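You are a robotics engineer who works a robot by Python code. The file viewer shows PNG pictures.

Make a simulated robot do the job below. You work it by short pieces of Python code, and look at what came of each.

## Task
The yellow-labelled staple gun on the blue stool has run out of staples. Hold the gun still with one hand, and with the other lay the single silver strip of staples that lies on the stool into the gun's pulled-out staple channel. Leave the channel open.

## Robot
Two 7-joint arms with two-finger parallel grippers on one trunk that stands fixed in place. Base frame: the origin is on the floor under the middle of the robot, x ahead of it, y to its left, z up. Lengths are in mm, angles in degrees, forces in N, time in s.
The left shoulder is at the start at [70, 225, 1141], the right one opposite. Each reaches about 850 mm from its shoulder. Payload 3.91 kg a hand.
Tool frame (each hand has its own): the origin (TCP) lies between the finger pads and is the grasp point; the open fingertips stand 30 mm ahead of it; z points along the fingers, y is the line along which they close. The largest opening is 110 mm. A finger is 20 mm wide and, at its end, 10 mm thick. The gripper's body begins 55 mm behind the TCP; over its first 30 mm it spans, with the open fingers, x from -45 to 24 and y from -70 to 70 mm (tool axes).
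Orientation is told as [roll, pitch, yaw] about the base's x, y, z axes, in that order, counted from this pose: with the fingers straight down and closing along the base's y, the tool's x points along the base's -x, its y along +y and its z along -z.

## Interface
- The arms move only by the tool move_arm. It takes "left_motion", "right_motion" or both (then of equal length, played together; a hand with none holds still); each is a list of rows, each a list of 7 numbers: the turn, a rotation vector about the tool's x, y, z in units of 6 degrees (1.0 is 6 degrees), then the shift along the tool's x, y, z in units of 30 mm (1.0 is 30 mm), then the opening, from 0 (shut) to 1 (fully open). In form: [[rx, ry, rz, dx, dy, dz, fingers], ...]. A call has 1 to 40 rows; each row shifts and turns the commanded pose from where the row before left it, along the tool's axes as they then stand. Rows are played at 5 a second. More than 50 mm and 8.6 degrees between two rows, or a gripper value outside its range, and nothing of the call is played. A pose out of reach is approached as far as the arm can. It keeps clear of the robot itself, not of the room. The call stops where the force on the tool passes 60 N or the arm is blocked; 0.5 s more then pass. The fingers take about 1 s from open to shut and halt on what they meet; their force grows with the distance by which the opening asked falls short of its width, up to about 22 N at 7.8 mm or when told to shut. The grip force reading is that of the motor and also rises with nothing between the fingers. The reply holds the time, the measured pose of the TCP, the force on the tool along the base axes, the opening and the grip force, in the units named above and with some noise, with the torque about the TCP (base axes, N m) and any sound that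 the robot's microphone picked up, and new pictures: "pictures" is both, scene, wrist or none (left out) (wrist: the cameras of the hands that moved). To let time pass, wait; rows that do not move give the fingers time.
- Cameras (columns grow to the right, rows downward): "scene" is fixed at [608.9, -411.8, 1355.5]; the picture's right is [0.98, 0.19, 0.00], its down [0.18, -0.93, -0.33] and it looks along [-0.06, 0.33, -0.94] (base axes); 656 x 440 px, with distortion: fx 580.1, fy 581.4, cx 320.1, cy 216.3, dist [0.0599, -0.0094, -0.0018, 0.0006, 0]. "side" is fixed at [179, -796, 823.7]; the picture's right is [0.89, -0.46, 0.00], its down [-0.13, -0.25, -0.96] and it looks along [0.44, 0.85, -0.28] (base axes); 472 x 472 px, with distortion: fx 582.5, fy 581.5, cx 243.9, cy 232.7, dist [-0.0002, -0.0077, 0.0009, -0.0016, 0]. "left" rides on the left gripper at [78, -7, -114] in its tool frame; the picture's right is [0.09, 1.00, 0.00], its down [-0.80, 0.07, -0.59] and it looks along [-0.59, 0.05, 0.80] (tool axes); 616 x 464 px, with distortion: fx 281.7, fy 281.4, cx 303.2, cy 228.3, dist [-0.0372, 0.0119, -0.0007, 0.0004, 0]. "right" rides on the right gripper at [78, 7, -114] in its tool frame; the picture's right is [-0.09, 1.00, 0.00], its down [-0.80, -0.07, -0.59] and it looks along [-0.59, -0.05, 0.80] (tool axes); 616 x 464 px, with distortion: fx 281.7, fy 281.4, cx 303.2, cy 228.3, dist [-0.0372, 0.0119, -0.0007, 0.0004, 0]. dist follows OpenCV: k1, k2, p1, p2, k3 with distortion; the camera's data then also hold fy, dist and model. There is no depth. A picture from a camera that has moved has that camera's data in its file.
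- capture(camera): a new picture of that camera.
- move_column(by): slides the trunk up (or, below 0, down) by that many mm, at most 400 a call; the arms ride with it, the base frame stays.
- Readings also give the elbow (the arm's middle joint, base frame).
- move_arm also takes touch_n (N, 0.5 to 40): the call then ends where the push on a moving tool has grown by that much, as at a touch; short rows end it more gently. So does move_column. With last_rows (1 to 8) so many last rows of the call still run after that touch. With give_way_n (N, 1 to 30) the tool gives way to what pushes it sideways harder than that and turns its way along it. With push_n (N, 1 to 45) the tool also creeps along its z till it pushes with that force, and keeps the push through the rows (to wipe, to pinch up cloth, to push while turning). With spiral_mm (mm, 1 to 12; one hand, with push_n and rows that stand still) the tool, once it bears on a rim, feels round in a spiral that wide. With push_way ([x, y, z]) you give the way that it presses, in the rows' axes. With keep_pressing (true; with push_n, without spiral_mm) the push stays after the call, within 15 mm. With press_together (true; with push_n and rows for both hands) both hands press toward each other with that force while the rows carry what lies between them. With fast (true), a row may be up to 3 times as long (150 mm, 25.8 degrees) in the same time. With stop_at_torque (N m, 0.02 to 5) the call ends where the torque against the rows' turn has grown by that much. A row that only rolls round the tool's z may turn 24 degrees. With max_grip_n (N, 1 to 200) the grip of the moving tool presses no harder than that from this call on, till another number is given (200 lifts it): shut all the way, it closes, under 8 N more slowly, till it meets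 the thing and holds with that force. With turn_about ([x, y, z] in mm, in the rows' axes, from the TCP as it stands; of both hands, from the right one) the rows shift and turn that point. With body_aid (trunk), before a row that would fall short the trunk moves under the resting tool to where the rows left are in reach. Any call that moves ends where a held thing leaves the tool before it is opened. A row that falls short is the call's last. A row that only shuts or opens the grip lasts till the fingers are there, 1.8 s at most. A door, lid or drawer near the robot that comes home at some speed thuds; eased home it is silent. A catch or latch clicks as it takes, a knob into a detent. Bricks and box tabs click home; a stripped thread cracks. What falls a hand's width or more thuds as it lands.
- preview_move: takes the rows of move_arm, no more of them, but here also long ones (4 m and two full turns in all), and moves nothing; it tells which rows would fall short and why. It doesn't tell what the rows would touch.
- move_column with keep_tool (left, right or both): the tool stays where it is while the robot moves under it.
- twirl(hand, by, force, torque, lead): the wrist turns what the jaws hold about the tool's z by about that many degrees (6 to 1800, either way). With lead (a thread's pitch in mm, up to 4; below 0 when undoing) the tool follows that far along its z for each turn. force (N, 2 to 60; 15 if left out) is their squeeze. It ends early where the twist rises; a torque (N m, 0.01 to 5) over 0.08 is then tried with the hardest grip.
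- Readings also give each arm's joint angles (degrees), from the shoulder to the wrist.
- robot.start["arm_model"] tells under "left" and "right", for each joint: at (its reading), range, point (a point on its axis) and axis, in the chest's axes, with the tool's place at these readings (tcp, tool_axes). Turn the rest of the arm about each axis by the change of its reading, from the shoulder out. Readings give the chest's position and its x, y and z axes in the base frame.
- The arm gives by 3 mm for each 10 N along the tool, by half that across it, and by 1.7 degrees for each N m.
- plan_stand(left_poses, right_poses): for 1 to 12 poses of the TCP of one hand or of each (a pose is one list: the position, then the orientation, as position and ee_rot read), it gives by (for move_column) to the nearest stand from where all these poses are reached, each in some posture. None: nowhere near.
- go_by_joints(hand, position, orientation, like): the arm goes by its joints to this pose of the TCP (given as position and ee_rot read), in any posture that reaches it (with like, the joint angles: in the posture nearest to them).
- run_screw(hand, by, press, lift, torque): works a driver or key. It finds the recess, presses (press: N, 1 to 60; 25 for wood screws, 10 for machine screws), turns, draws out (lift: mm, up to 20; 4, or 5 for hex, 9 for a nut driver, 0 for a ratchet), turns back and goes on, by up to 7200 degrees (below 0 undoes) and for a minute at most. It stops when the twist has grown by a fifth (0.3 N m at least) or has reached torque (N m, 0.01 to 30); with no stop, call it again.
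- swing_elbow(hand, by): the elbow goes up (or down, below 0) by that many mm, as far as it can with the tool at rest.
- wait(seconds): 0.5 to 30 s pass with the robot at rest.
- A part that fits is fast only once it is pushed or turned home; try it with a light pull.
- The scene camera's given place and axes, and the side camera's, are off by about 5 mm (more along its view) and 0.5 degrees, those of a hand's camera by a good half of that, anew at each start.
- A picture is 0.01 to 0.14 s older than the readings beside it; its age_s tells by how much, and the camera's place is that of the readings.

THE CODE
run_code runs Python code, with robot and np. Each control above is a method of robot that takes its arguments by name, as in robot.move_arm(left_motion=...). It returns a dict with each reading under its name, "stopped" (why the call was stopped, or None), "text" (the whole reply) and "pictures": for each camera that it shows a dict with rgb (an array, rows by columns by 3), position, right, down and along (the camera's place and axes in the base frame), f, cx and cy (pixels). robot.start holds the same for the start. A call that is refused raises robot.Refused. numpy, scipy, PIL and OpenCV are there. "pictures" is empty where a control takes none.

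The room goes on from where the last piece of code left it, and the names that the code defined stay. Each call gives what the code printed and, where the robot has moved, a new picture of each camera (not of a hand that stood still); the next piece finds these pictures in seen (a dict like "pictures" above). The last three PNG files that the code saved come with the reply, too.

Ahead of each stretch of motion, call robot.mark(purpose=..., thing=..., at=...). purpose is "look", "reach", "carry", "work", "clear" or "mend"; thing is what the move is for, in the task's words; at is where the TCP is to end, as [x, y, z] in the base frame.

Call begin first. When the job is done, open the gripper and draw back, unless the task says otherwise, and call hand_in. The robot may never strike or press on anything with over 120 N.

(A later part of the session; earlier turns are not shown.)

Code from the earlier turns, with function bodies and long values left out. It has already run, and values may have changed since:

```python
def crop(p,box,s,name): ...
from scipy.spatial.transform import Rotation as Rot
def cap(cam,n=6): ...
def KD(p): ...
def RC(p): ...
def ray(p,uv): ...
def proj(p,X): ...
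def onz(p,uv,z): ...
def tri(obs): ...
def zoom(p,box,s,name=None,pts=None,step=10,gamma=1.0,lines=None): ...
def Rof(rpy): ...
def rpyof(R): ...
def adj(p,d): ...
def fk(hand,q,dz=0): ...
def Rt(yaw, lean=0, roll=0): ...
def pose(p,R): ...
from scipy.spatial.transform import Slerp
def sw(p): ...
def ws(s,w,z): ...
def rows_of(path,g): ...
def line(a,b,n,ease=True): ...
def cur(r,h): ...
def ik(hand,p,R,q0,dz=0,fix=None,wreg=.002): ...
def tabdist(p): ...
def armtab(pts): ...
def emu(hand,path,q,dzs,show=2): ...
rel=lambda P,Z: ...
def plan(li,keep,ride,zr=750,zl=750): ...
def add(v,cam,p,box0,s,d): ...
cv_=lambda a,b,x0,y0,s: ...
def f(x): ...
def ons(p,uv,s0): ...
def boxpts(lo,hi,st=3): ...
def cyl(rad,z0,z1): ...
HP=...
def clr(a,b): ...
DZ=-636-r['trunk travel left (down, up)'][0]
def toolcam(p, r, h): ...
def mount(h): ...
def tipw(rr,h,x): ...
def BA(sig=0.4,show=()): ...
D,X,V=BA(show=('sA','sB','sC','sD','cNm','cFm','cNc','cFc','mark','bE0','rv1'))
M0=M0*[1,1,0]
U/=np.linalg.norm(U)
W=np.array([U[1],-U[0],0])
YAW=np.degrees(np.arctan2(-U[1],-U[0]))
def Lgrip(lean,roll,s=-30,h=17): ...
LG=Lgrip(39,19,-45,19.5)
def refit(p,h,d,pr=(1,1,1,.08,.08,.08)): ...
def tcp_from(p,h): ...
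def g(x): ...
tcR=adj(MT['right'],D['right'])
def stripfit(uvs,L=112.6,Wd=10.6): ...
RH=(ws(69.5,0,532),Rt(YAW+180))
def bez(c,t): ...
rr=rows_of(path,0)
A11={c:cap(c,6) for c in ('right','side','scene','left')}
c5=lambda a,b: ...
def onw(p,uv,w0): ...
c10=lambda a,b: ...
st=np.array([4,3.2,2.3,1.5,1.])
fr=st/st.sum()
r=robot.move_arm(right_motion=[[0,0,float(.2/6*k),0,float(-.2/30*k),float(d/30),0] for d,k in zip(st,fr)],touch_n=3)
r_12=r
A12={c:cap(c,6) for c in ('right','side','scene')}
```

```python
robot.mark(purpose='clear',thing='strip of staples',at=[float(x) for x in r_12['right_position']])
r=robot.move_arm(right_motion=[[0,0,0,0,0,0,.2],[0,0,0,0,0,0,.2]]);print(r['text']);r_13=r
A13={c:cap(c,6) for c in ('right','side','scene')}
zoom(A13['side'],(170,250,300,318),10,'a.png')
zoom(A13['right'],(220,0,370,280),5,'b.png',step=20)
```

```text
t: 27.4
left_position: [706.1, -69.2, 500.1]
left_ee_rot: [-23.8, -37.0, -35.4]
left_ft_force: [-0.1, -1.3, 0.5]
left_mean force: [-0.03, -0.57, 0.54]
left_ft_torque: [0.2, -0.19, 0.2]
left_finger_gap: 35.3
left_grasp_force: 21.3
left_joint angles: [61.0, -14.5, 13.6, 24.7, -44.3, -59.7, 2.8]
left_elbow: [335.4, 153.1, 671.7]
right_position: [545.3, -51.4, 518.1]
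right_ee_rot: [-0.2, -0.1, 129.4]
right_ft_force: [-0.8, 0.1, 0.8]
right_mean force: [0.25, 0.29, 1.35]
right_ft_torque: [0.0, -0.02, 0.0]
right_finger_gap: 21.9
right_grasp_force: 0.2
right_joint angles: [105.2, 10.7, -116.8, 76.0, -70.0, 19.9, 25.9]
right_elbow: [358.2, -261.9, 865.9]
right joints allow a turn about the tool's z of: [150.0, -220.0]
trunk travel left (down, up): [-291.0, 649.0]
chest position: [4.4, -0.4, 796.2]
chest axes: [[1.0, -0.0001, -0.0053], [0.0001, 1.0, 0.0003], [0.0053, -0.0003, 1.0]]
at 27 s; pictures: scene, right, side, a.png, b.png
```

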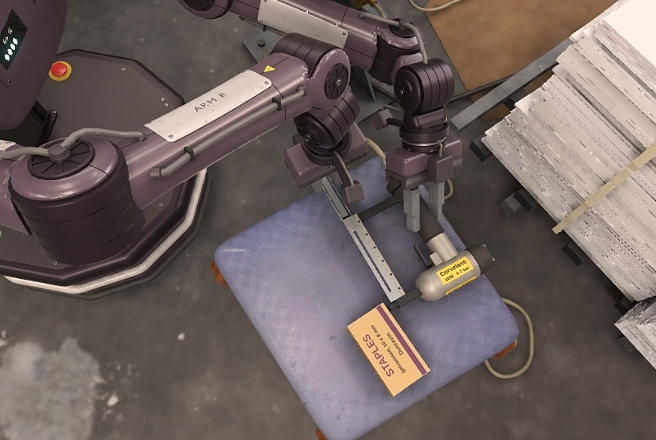

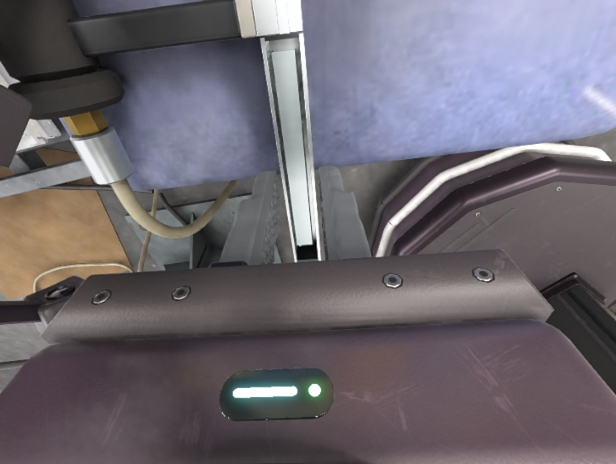

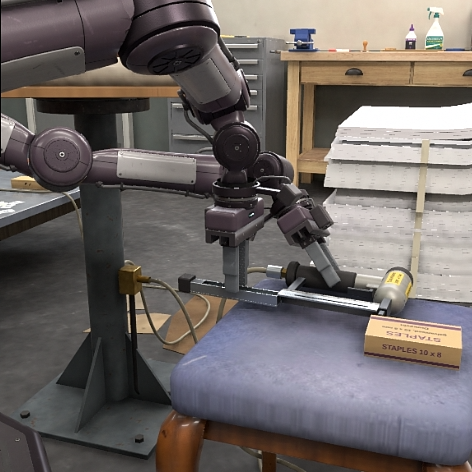

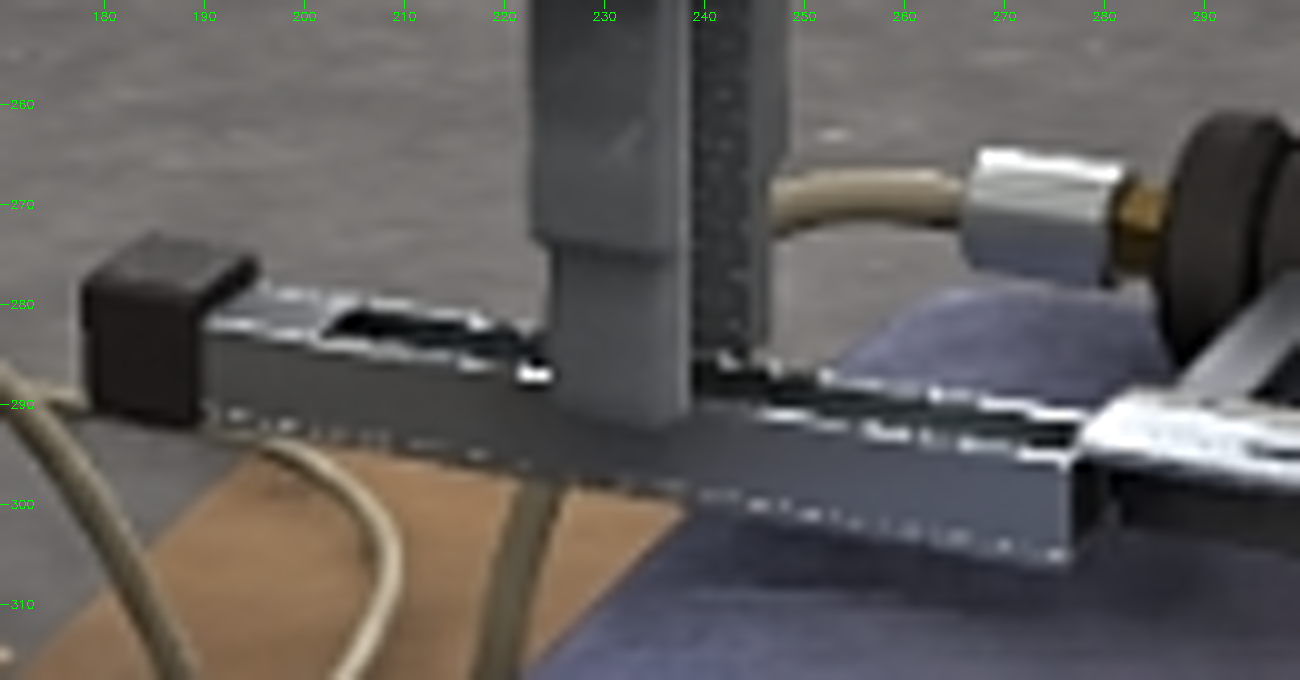

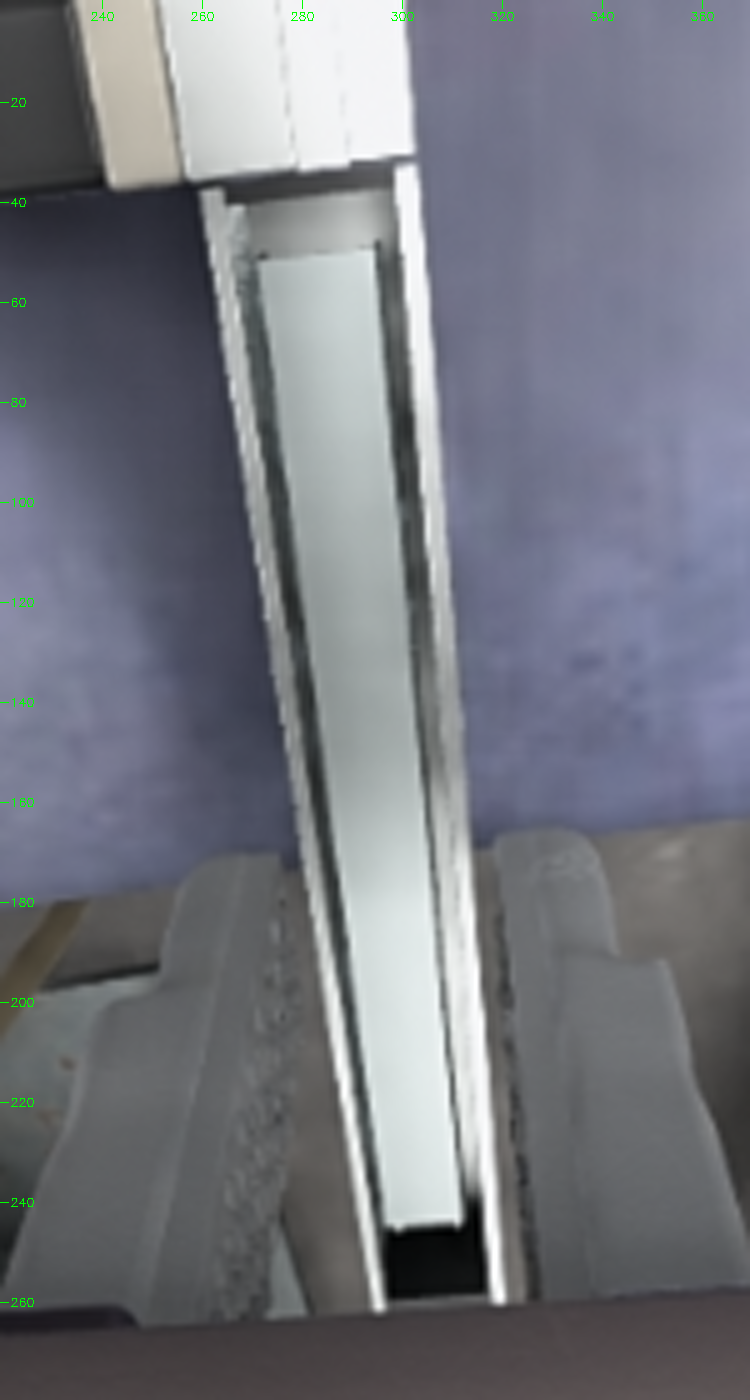

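```python
print(stripfit(np.array([c5(*ab) for ab in((259,258),(375,247),(463,1223),(385,1229))])))
Rc=cur(r_13,'right');Lc=cur(r_13,'left')
RE=(np.array([500,-260,595.]),Rt(135))
ctrl=np.array([Rc[0],Rc[0]+[0,0,50],Rc[0]-30*W+[0,0,72],RE[0]]);ts=np.linspace(0,1,13);ts=.3*ts+.7*(3*ts**2-2*ts**3);sl=Slerp([0,1],Rot.from_matrix([Rc[1],RE[1]]))
rp=[(bez(ctrl,t),sl(min(t*t,1)).as_matrix()) for t in ts]
rg=np.clip(np.linspace(-.05,1.05,12),.2,1)
print([ (sw(p).round().tolist(),round(float(clr(LG,(p,R))))) for p,R in rp[:5]])
LE=(np.array([605,-85,600.]),Rt(YAW,50,0))
nz=np.sin(np.radians(19))*W+[0,0,np.cos(np.radians(19))]
ctrl=np.array([Lc[0],Lc[0]+45*nz+8*U,ws(-25,110,585),LE[0]]);sl=Slerp([0,.6,1],Rot.from_matrix([Lc[1],Rt(YAW,46,0),LE[1]]))
lp=[(bez(ctrl,t),sl(min(t,1)).as_matrix()) for t in ts]
q=r_13['left_joint angles']
for p,R in lp:
    o=[]
    for q2 in(-15,-8):
        qq,e=ik('left',p,R,q,DZ,(1,q2));o.append(armtab(fk('left',qq,DZ)[2]))
    tips=[sw(p+R@[10,y,30]).round() for y in(-26,26)]
    print(sw(p).round(),o,tips,'cam',(HP@R.T+p)[:,2].min().round())
print(robot.preview_move(right_motion=rows_of(rp,rg)+[[0,0,0,0,0,0,1]]*12,left_motion=[[0,0,0,0,0,0,0]]*12+rows_of(lp,.47))['text'])
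```

```text
(array([ 7.37, -0.94, 35.99,  0.19]), array([-0.33,  0.16,  0.34, -0.12,  0.02,  0.04, -0.04, -0.11]))
[([71.0, -1.0, 518.0], 19), ([71.0, -1.0, 524.0], 19), ([71.0, -2.0, 533.0], 20), ([70.0, -4.0, 543.0], 26), ([68.0, -10.0, 554.0], 36)]
[-46. 111. 500.] [[119, 131, 141, 155], [82, 81, 119, 155]] [array([-57.,  77., 481.]), array([-57., 126., 464.])] cam 507.0
[-45. 113. 505.] [[120, 132, 136, 150], [85, 83, 111, 150]] [array([-56.,  79., 485.]), array([-56., 129., 469.])] cam 512.0
[-43. 115. 513.] [[122, 130, 130, 142], [86, 84, 97, 142]] [array([-55.,  82., 492.]), array([-55., 132., 478.])] cam 520.0
[-41. 116. 523.] [[124, 124, 123, 133], [103, 99, 99, 133]] [array([-53.,  84., 501.]), array([-53., 135., 489.])] cam 529.0
[-37. 116. 535.] [[126, 116, 115, 125], [109, 94, 94, 125]] [array([-50.,  85., 511.]), array([-50., 136., 502.])] cam 540.0
[-33. 112. 548.] [[128, 109, 109, 118], [114, 89, 89, 118]] [array([-47.,  83., 523.]), array([-47., 135., 517.])] cam 551.0
[-28. 105. 560.] [[129, 105, 105, 117], [118, 86, 86, 117]] [array([-42.,  78., 534.]), array([-42., 130., 531.])] cam 561.0
[-22.  95. 572.] [[131, 105, 105, 122], [121, 87, 87, 122]] [array([-37.,  69., 544.]), array([-37., 121., 544.])] cam 571.0
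[-16.  81. 581.] [[132, 103, 103, 126], [123, 85, 85, 126]] [array([-31.,  55., 554.]), array([-31., 107., 554.])] cam 578.0
[ -9.  64. 589.] [[132, 103, 103, 133], [124, 87, 87, 133]] [array([-24.,  38., 562.]), array([-24.,  90., 562.])] cam 583.0
[ -2.  48. 595.] [[132, 106, 106, 142], [125, 92, 92, 142]] [array([-18.,  22., 567.]), array([-18.,  74., 567.])] cam 587.0
[  3.  33. 598.] [[132, 110, 110, 151], [126, 97, 97, 151]] [array([-13.,   7., 571.]), array([-13.,  59., 571.])] cam 588.0
[  7.  24. 600.] [[132, 114, 114, 157], [127, 101, 101, 157]] [array([ -9.,  -2., 573.]), array([ -9.,  50., 573.])] cam 589.0
every row is in reach
at 27 s; pictures: scene, side
```

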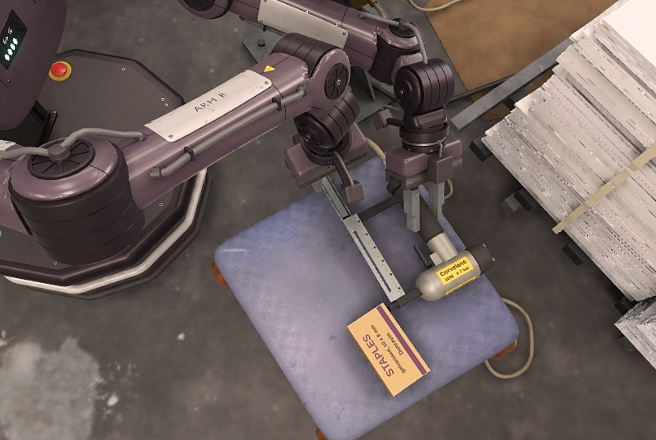

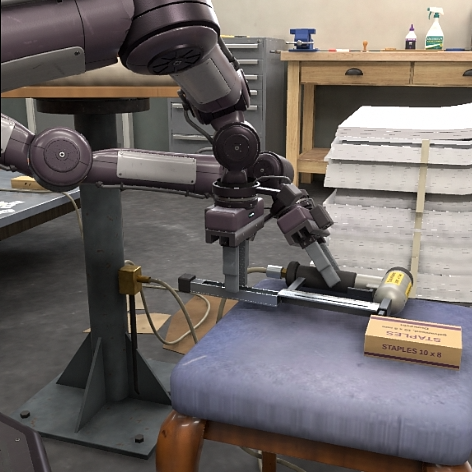

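```python
robot.mark(purpose='clear',thing='strip of staples',at=[float(x) for x in RE[0]])
r=robot.move_arm(right_motion=rows_of(rp,rg));print(r['text']);r_14=r
Lc=cur(r_14,'left');LE=(np.array([605,-95,592.]),Rt(YAW,50,4))
ctrl=np.array([Lc[0],Lc[0]+42*nz+6*U,ws(-30,100,565),LE[0]]);sl=Slerp([0,.48,1],Rot.from_matrix([Lc[1],Rt(YAW,46,0),LE[1]]))
lp=[(bez(ctrl,t),sl(min(t,1)).as_matrix()) for t in ts]
for p,R in lp:
    o=[]
    for q2 in(-15,-8):
        qq,e=ik('left',p,R,q,DZ,(1,q2));o.append(armtab(fk('left',qq,DZ)[2]))
    tips=[sw(p+R@[10,y,30]) for y in(-26,26)]
    print(sw(p).round(),o,[round(float(np.hypot(t[1]-105.6,t[2]-482.5)-17)) for t in tips],'cam',(HP@R.T+p)[:,2].min().round())
print(robot.preview_move(left_motion=rows_of(lp,.47))['text'])
zoom(cap('scene',4),(280,120,380,235),8,'a.png')
```

```text
t: 30.4
left_position: [705.8, -69.3, 500.0]
left_ee_rot: [-23.6, -37.0, -35.5]
left_ft_force: [1.7, 0.4, 0.4]
left_ft_torque: [0.17, -0.12, -0.02]
left_finger_gap: 35.3
left_grasp_force: 21.5
left_joint angles: [60.9, -14.5, 13.4, 24.9, -44.2, -59.6, 2.8]
left_elbow: [334.7, 155.1, 672.8]
right_position: [500.6, -258.8, 597.1]
right_ee_rot: [-0.2, 0.1, 135.3]
right_ft_force: [0.2, 0.7, -0.2]
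right_ft_torque: [-0.04, -0.04, 0.0]
right_finger_gap: 109.6
right_grasp_force: 0.0
right_joint angles: [125.3, 44.0, -127.0, 99.1, -75.0, 22.3, 4.9]
right_elbow: [262.2, -422.2, 918.7]
right joints allow a turn about the tool's z of: [170.0, -180.0]
trunk travel left (down, up): [-291.0, 649.0]
chest position: [5.0, -0.4, 797.5]
chest axes: [[1.0, 0.0, -0.0047], [0.0, 1.0, 0.0012], [0.0047, -0.0012, 1.0]]
[-45. 111. 500.] [[120, 132, 141, 155], [83, 82, 119, 155]] [12, 11] cam 507.0
[-45. 112. 505.] [[121, 133, 137, 150], [86, 85, 110, 150]] [10, 10] cam 512.0
[-44. 114. 512.] [[123, 133, 132, 144], [96, 95, 104, 144]] [8, 10] cam 518.0
[-42. 115. 521.] [[125, 127, 127, 137], [106, 103, 103, 137]] [10, 12] cam 526.0
[-39. 113. 530.] [[128, 123, 123, 132], [113, 102, 102, 132]] [15, 16] cam 534.0
[-36. 108. 541.] [[129, 122, 122, 131], [118, 103, 103, 131]] [23, 22] cam 542.0
[-32. 100. 551.] [[131, 123, 123, 134], [121, 105, 105, 134]] [34, 28] cam 550.0
[-27.  89. 560.] [[132, 122, 122, 136], [123, 104, 104, 136]] [48, 34] cam 557.0
[-21.  74. 569.] [[132, 123, 123, 142], [124, 106, 106, 142]] [65, 43] cam 563.0
[-15.  57. 577.] [[132, 126, 126, 151], [125, 110, 110, 151]] [82, 55] cam 569.0
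[ -9.  41. 584.] [[132, 131, 131, 160], [127, 115, 115, 160]] [98, 67] cam 574.0
[ -4.  27. 589.] [[132, 136, 136, 169], [127, 120, 120, 169]] [112, 79] cam 578.0
[ -1.  17. 592.] [[132, 140, 140, 175], [128, 124, 124, 175]] [121, 87] cam 580.0
every row is in reach
at 30 s; pictures: scene, right, side, a.png
```

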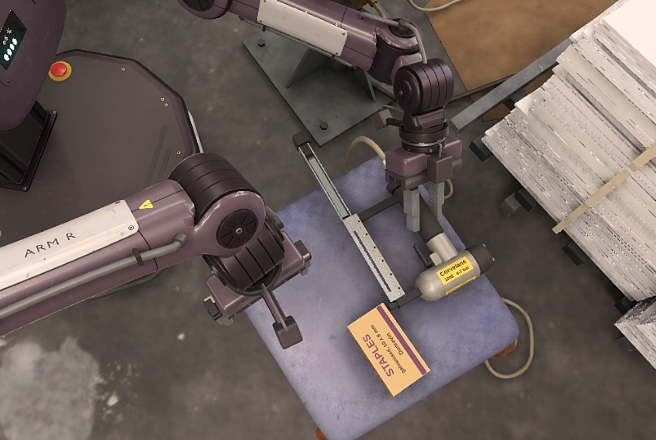

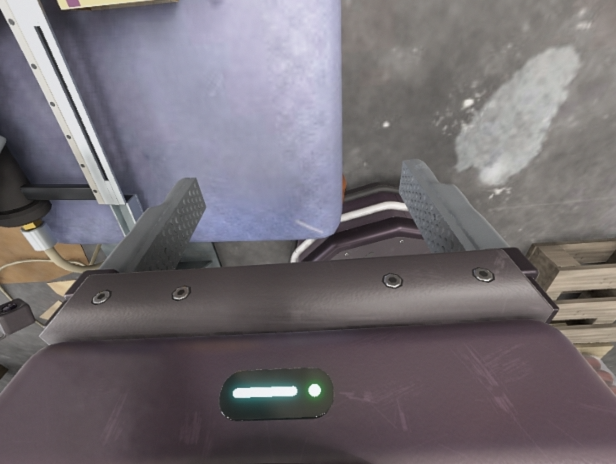

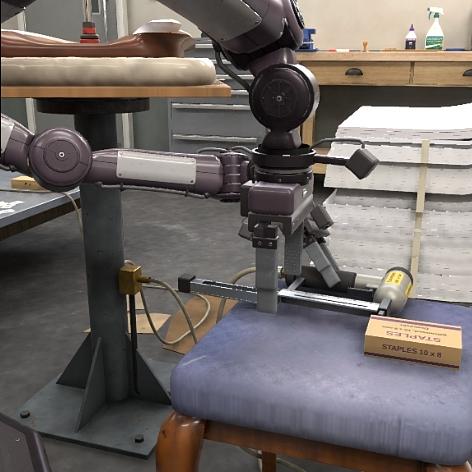

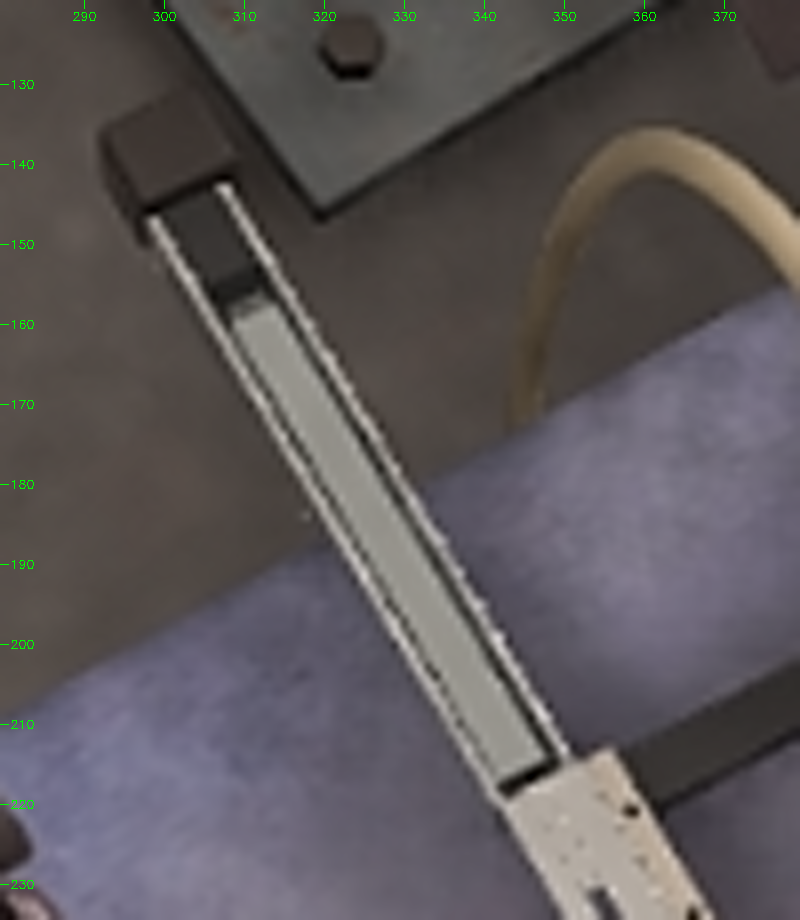

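```python
robot.mark(purpose='clear',thing='staple gun',at=[float(x) for x in LE[0]])
lg=[.47,.47,.47,.5,.58,.68,.78,.88,.96,1,1,1]
r=robot.move_arm(left_motion=[[0,0,0,0,0,0,.47]]+rows_of(lp,lg));print(r['text']);r_15=r
print(armtab(fk('left',r['left_joint angles'],DZ)[2]))
A15={c:cap(c,4) for c in ('left','side','scene')}
zoom(A15['left'],(180,0,460,200),4,'a.png',step=20)
zoom(A15['scene'],(270,110,520,420),4,'b.png',step=20,pts=proj(V['sc0'],[X[n] for n in('kON','kIN','rv1','rv6','lab1','lab3','bE','bF','bG','bH')]))
zoom(A15['side'],(120,60,420,330),4,'c.png',step=20)
```

```text
t: 34.0
left_position: [605.6, -93.9, 593.5]
left_ee_rot: [5.4, -49.5, -54.4]
left_ft_force: [-0.8, -0.1, 0.6]
left_ft_torque: [-0.02, -0.01, 0.01]
left_finger_gap: 109.6
left_grasp_force: 0.0
left_joint angles: [34.0, -11.5, -14.4, 85.9, -57.5, -64.9, 29.5]
left_elbow: [250.2, 160.9, 566.2]
right_position: [500.8, -258.7, 597.0]
right_ee_rot: [-0.1, 0.1, 135.2]
right_ft_force: [0.7, -0.3, 0.4]
right_ft_torque: [0.02, -0.03, 0.02]
right_finger_gap: 109.6
right_grasp_force: 0.0
right_joint angles: [125.3, 43.9, -126.9, 99.0, -75.1, 22.4, 4.9]
right_elbow: [262.6, -420.2, 918.2]
left joints allow a turn about the tool's z of: [310.0, 0.0]
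trunk travel left (down, up): [-291.0, 649.0]
chest position: [3.7, -1.7, 796.4]
chest axes: [[1.0, 0.0, -0.0044], [0.0, 1.0, 0.0014], [0.0044, -0.0014, 1.0]]
[131, 125, 125, 172]
at 34 s; pictures: scene, left, side, a.png, b.png, c.png
```

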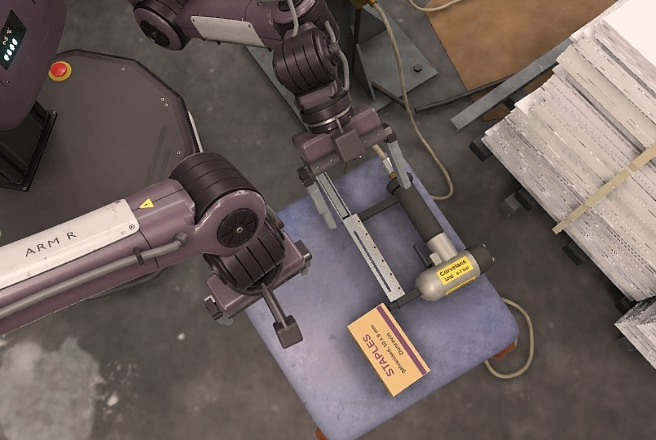

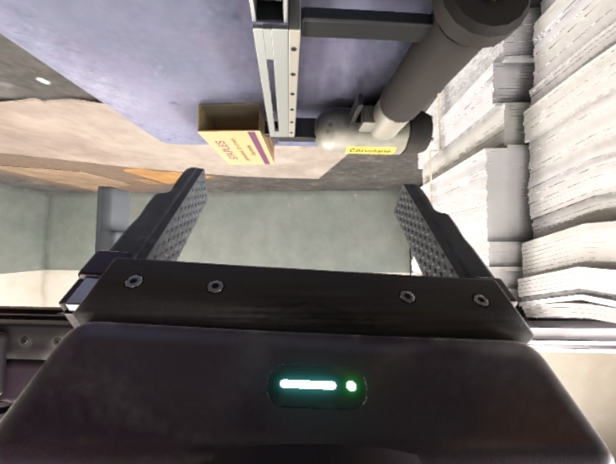

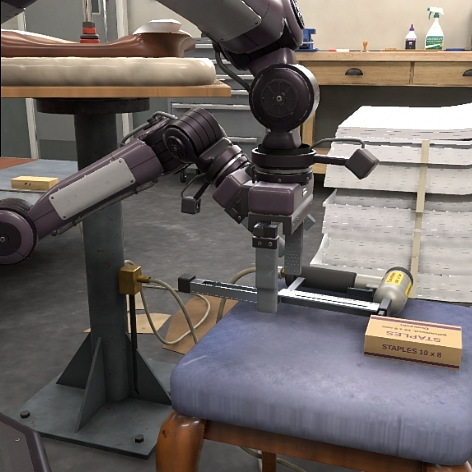

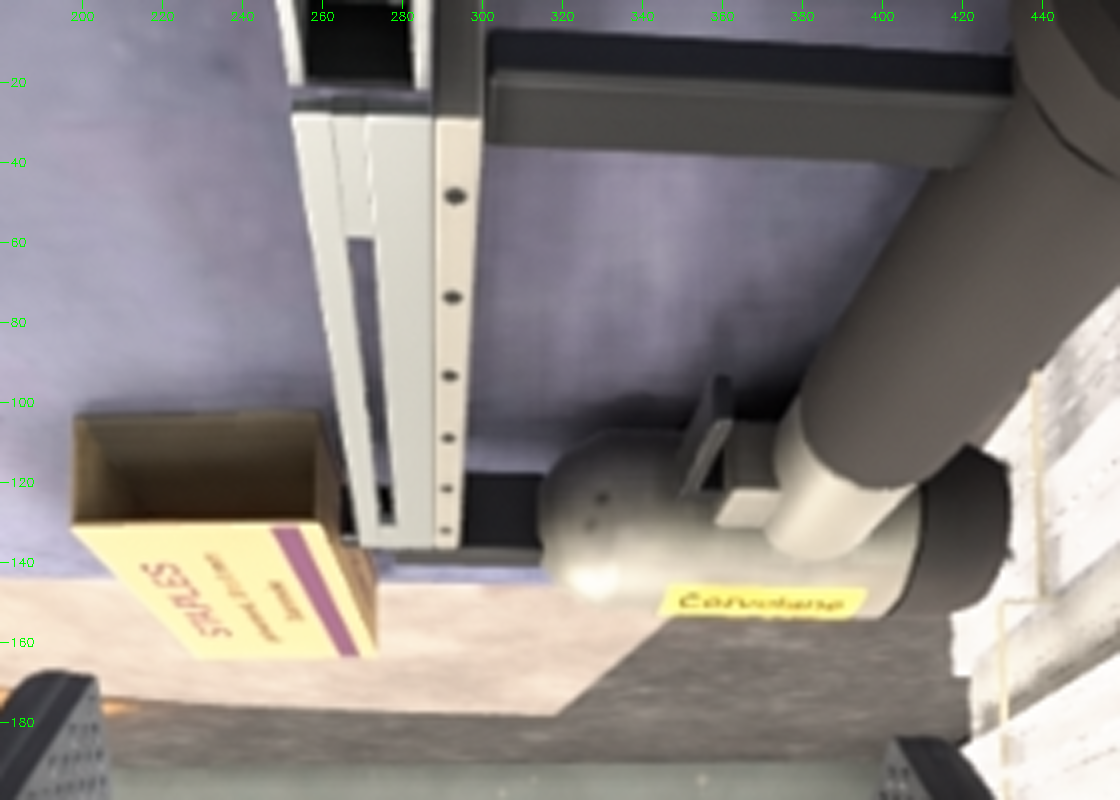

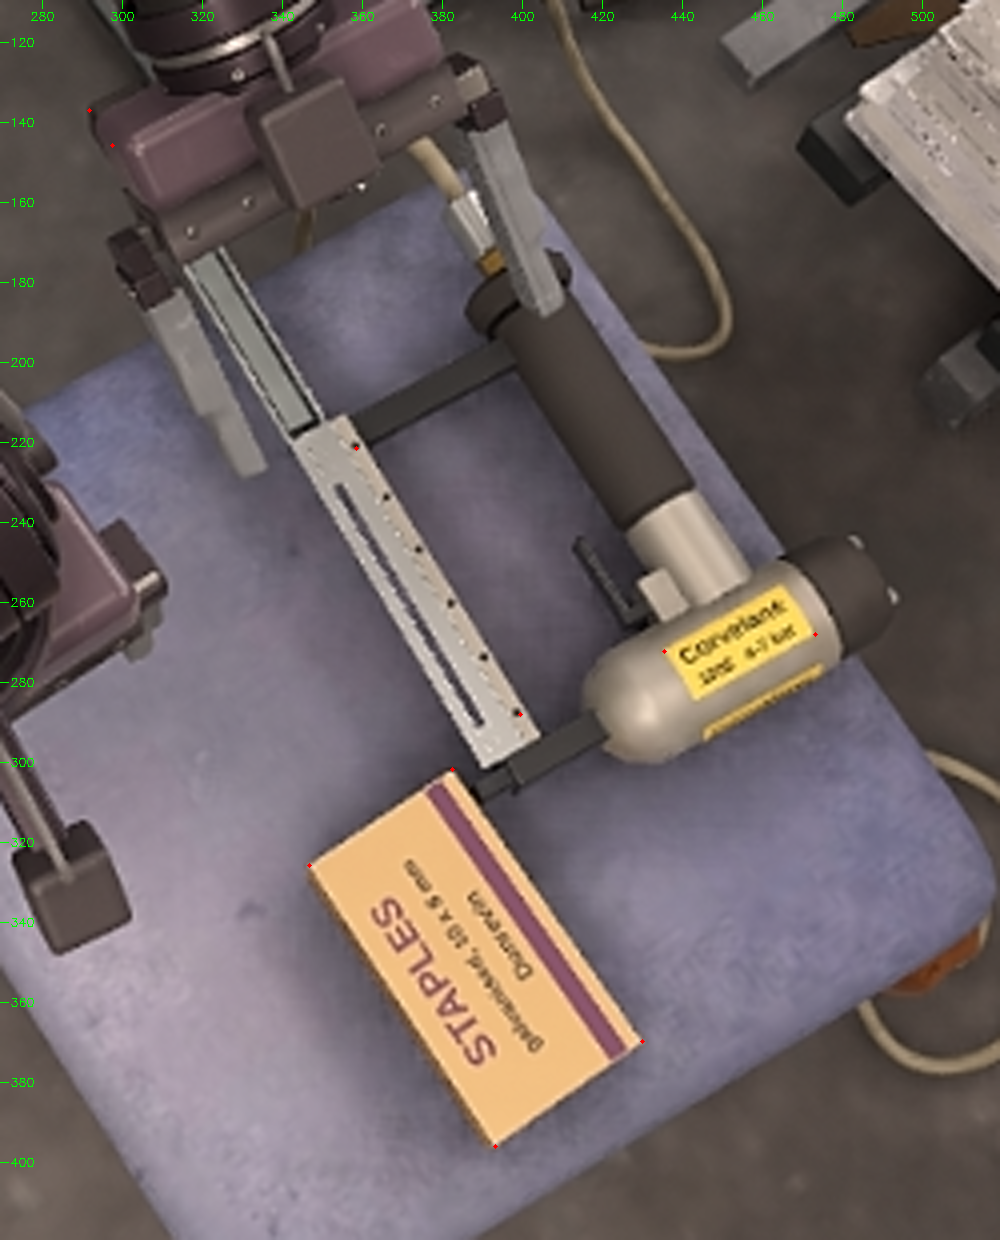

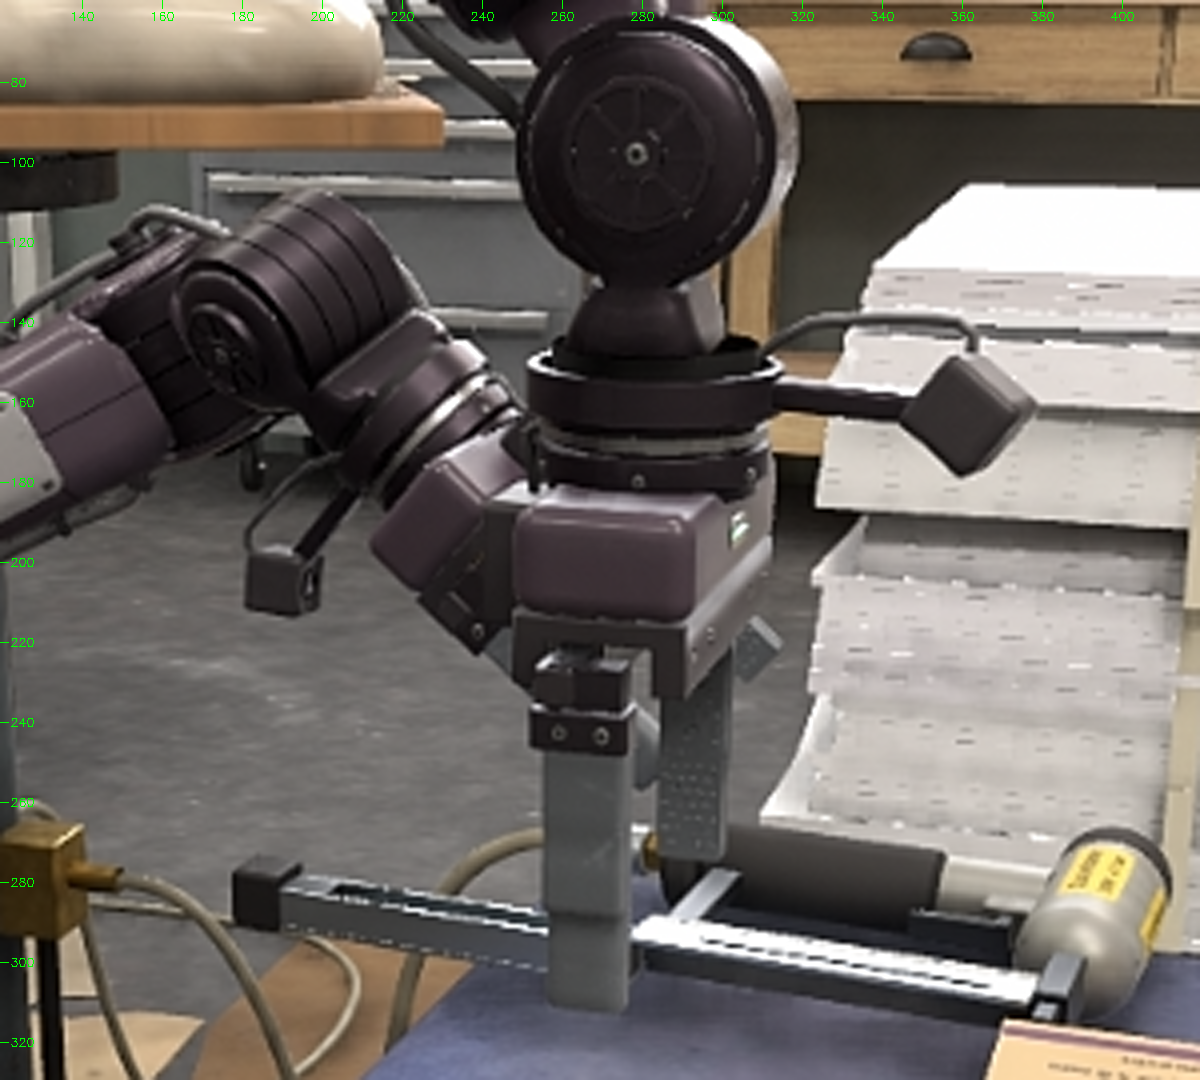

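Request:
hand_in()

```text
Handed in.
```

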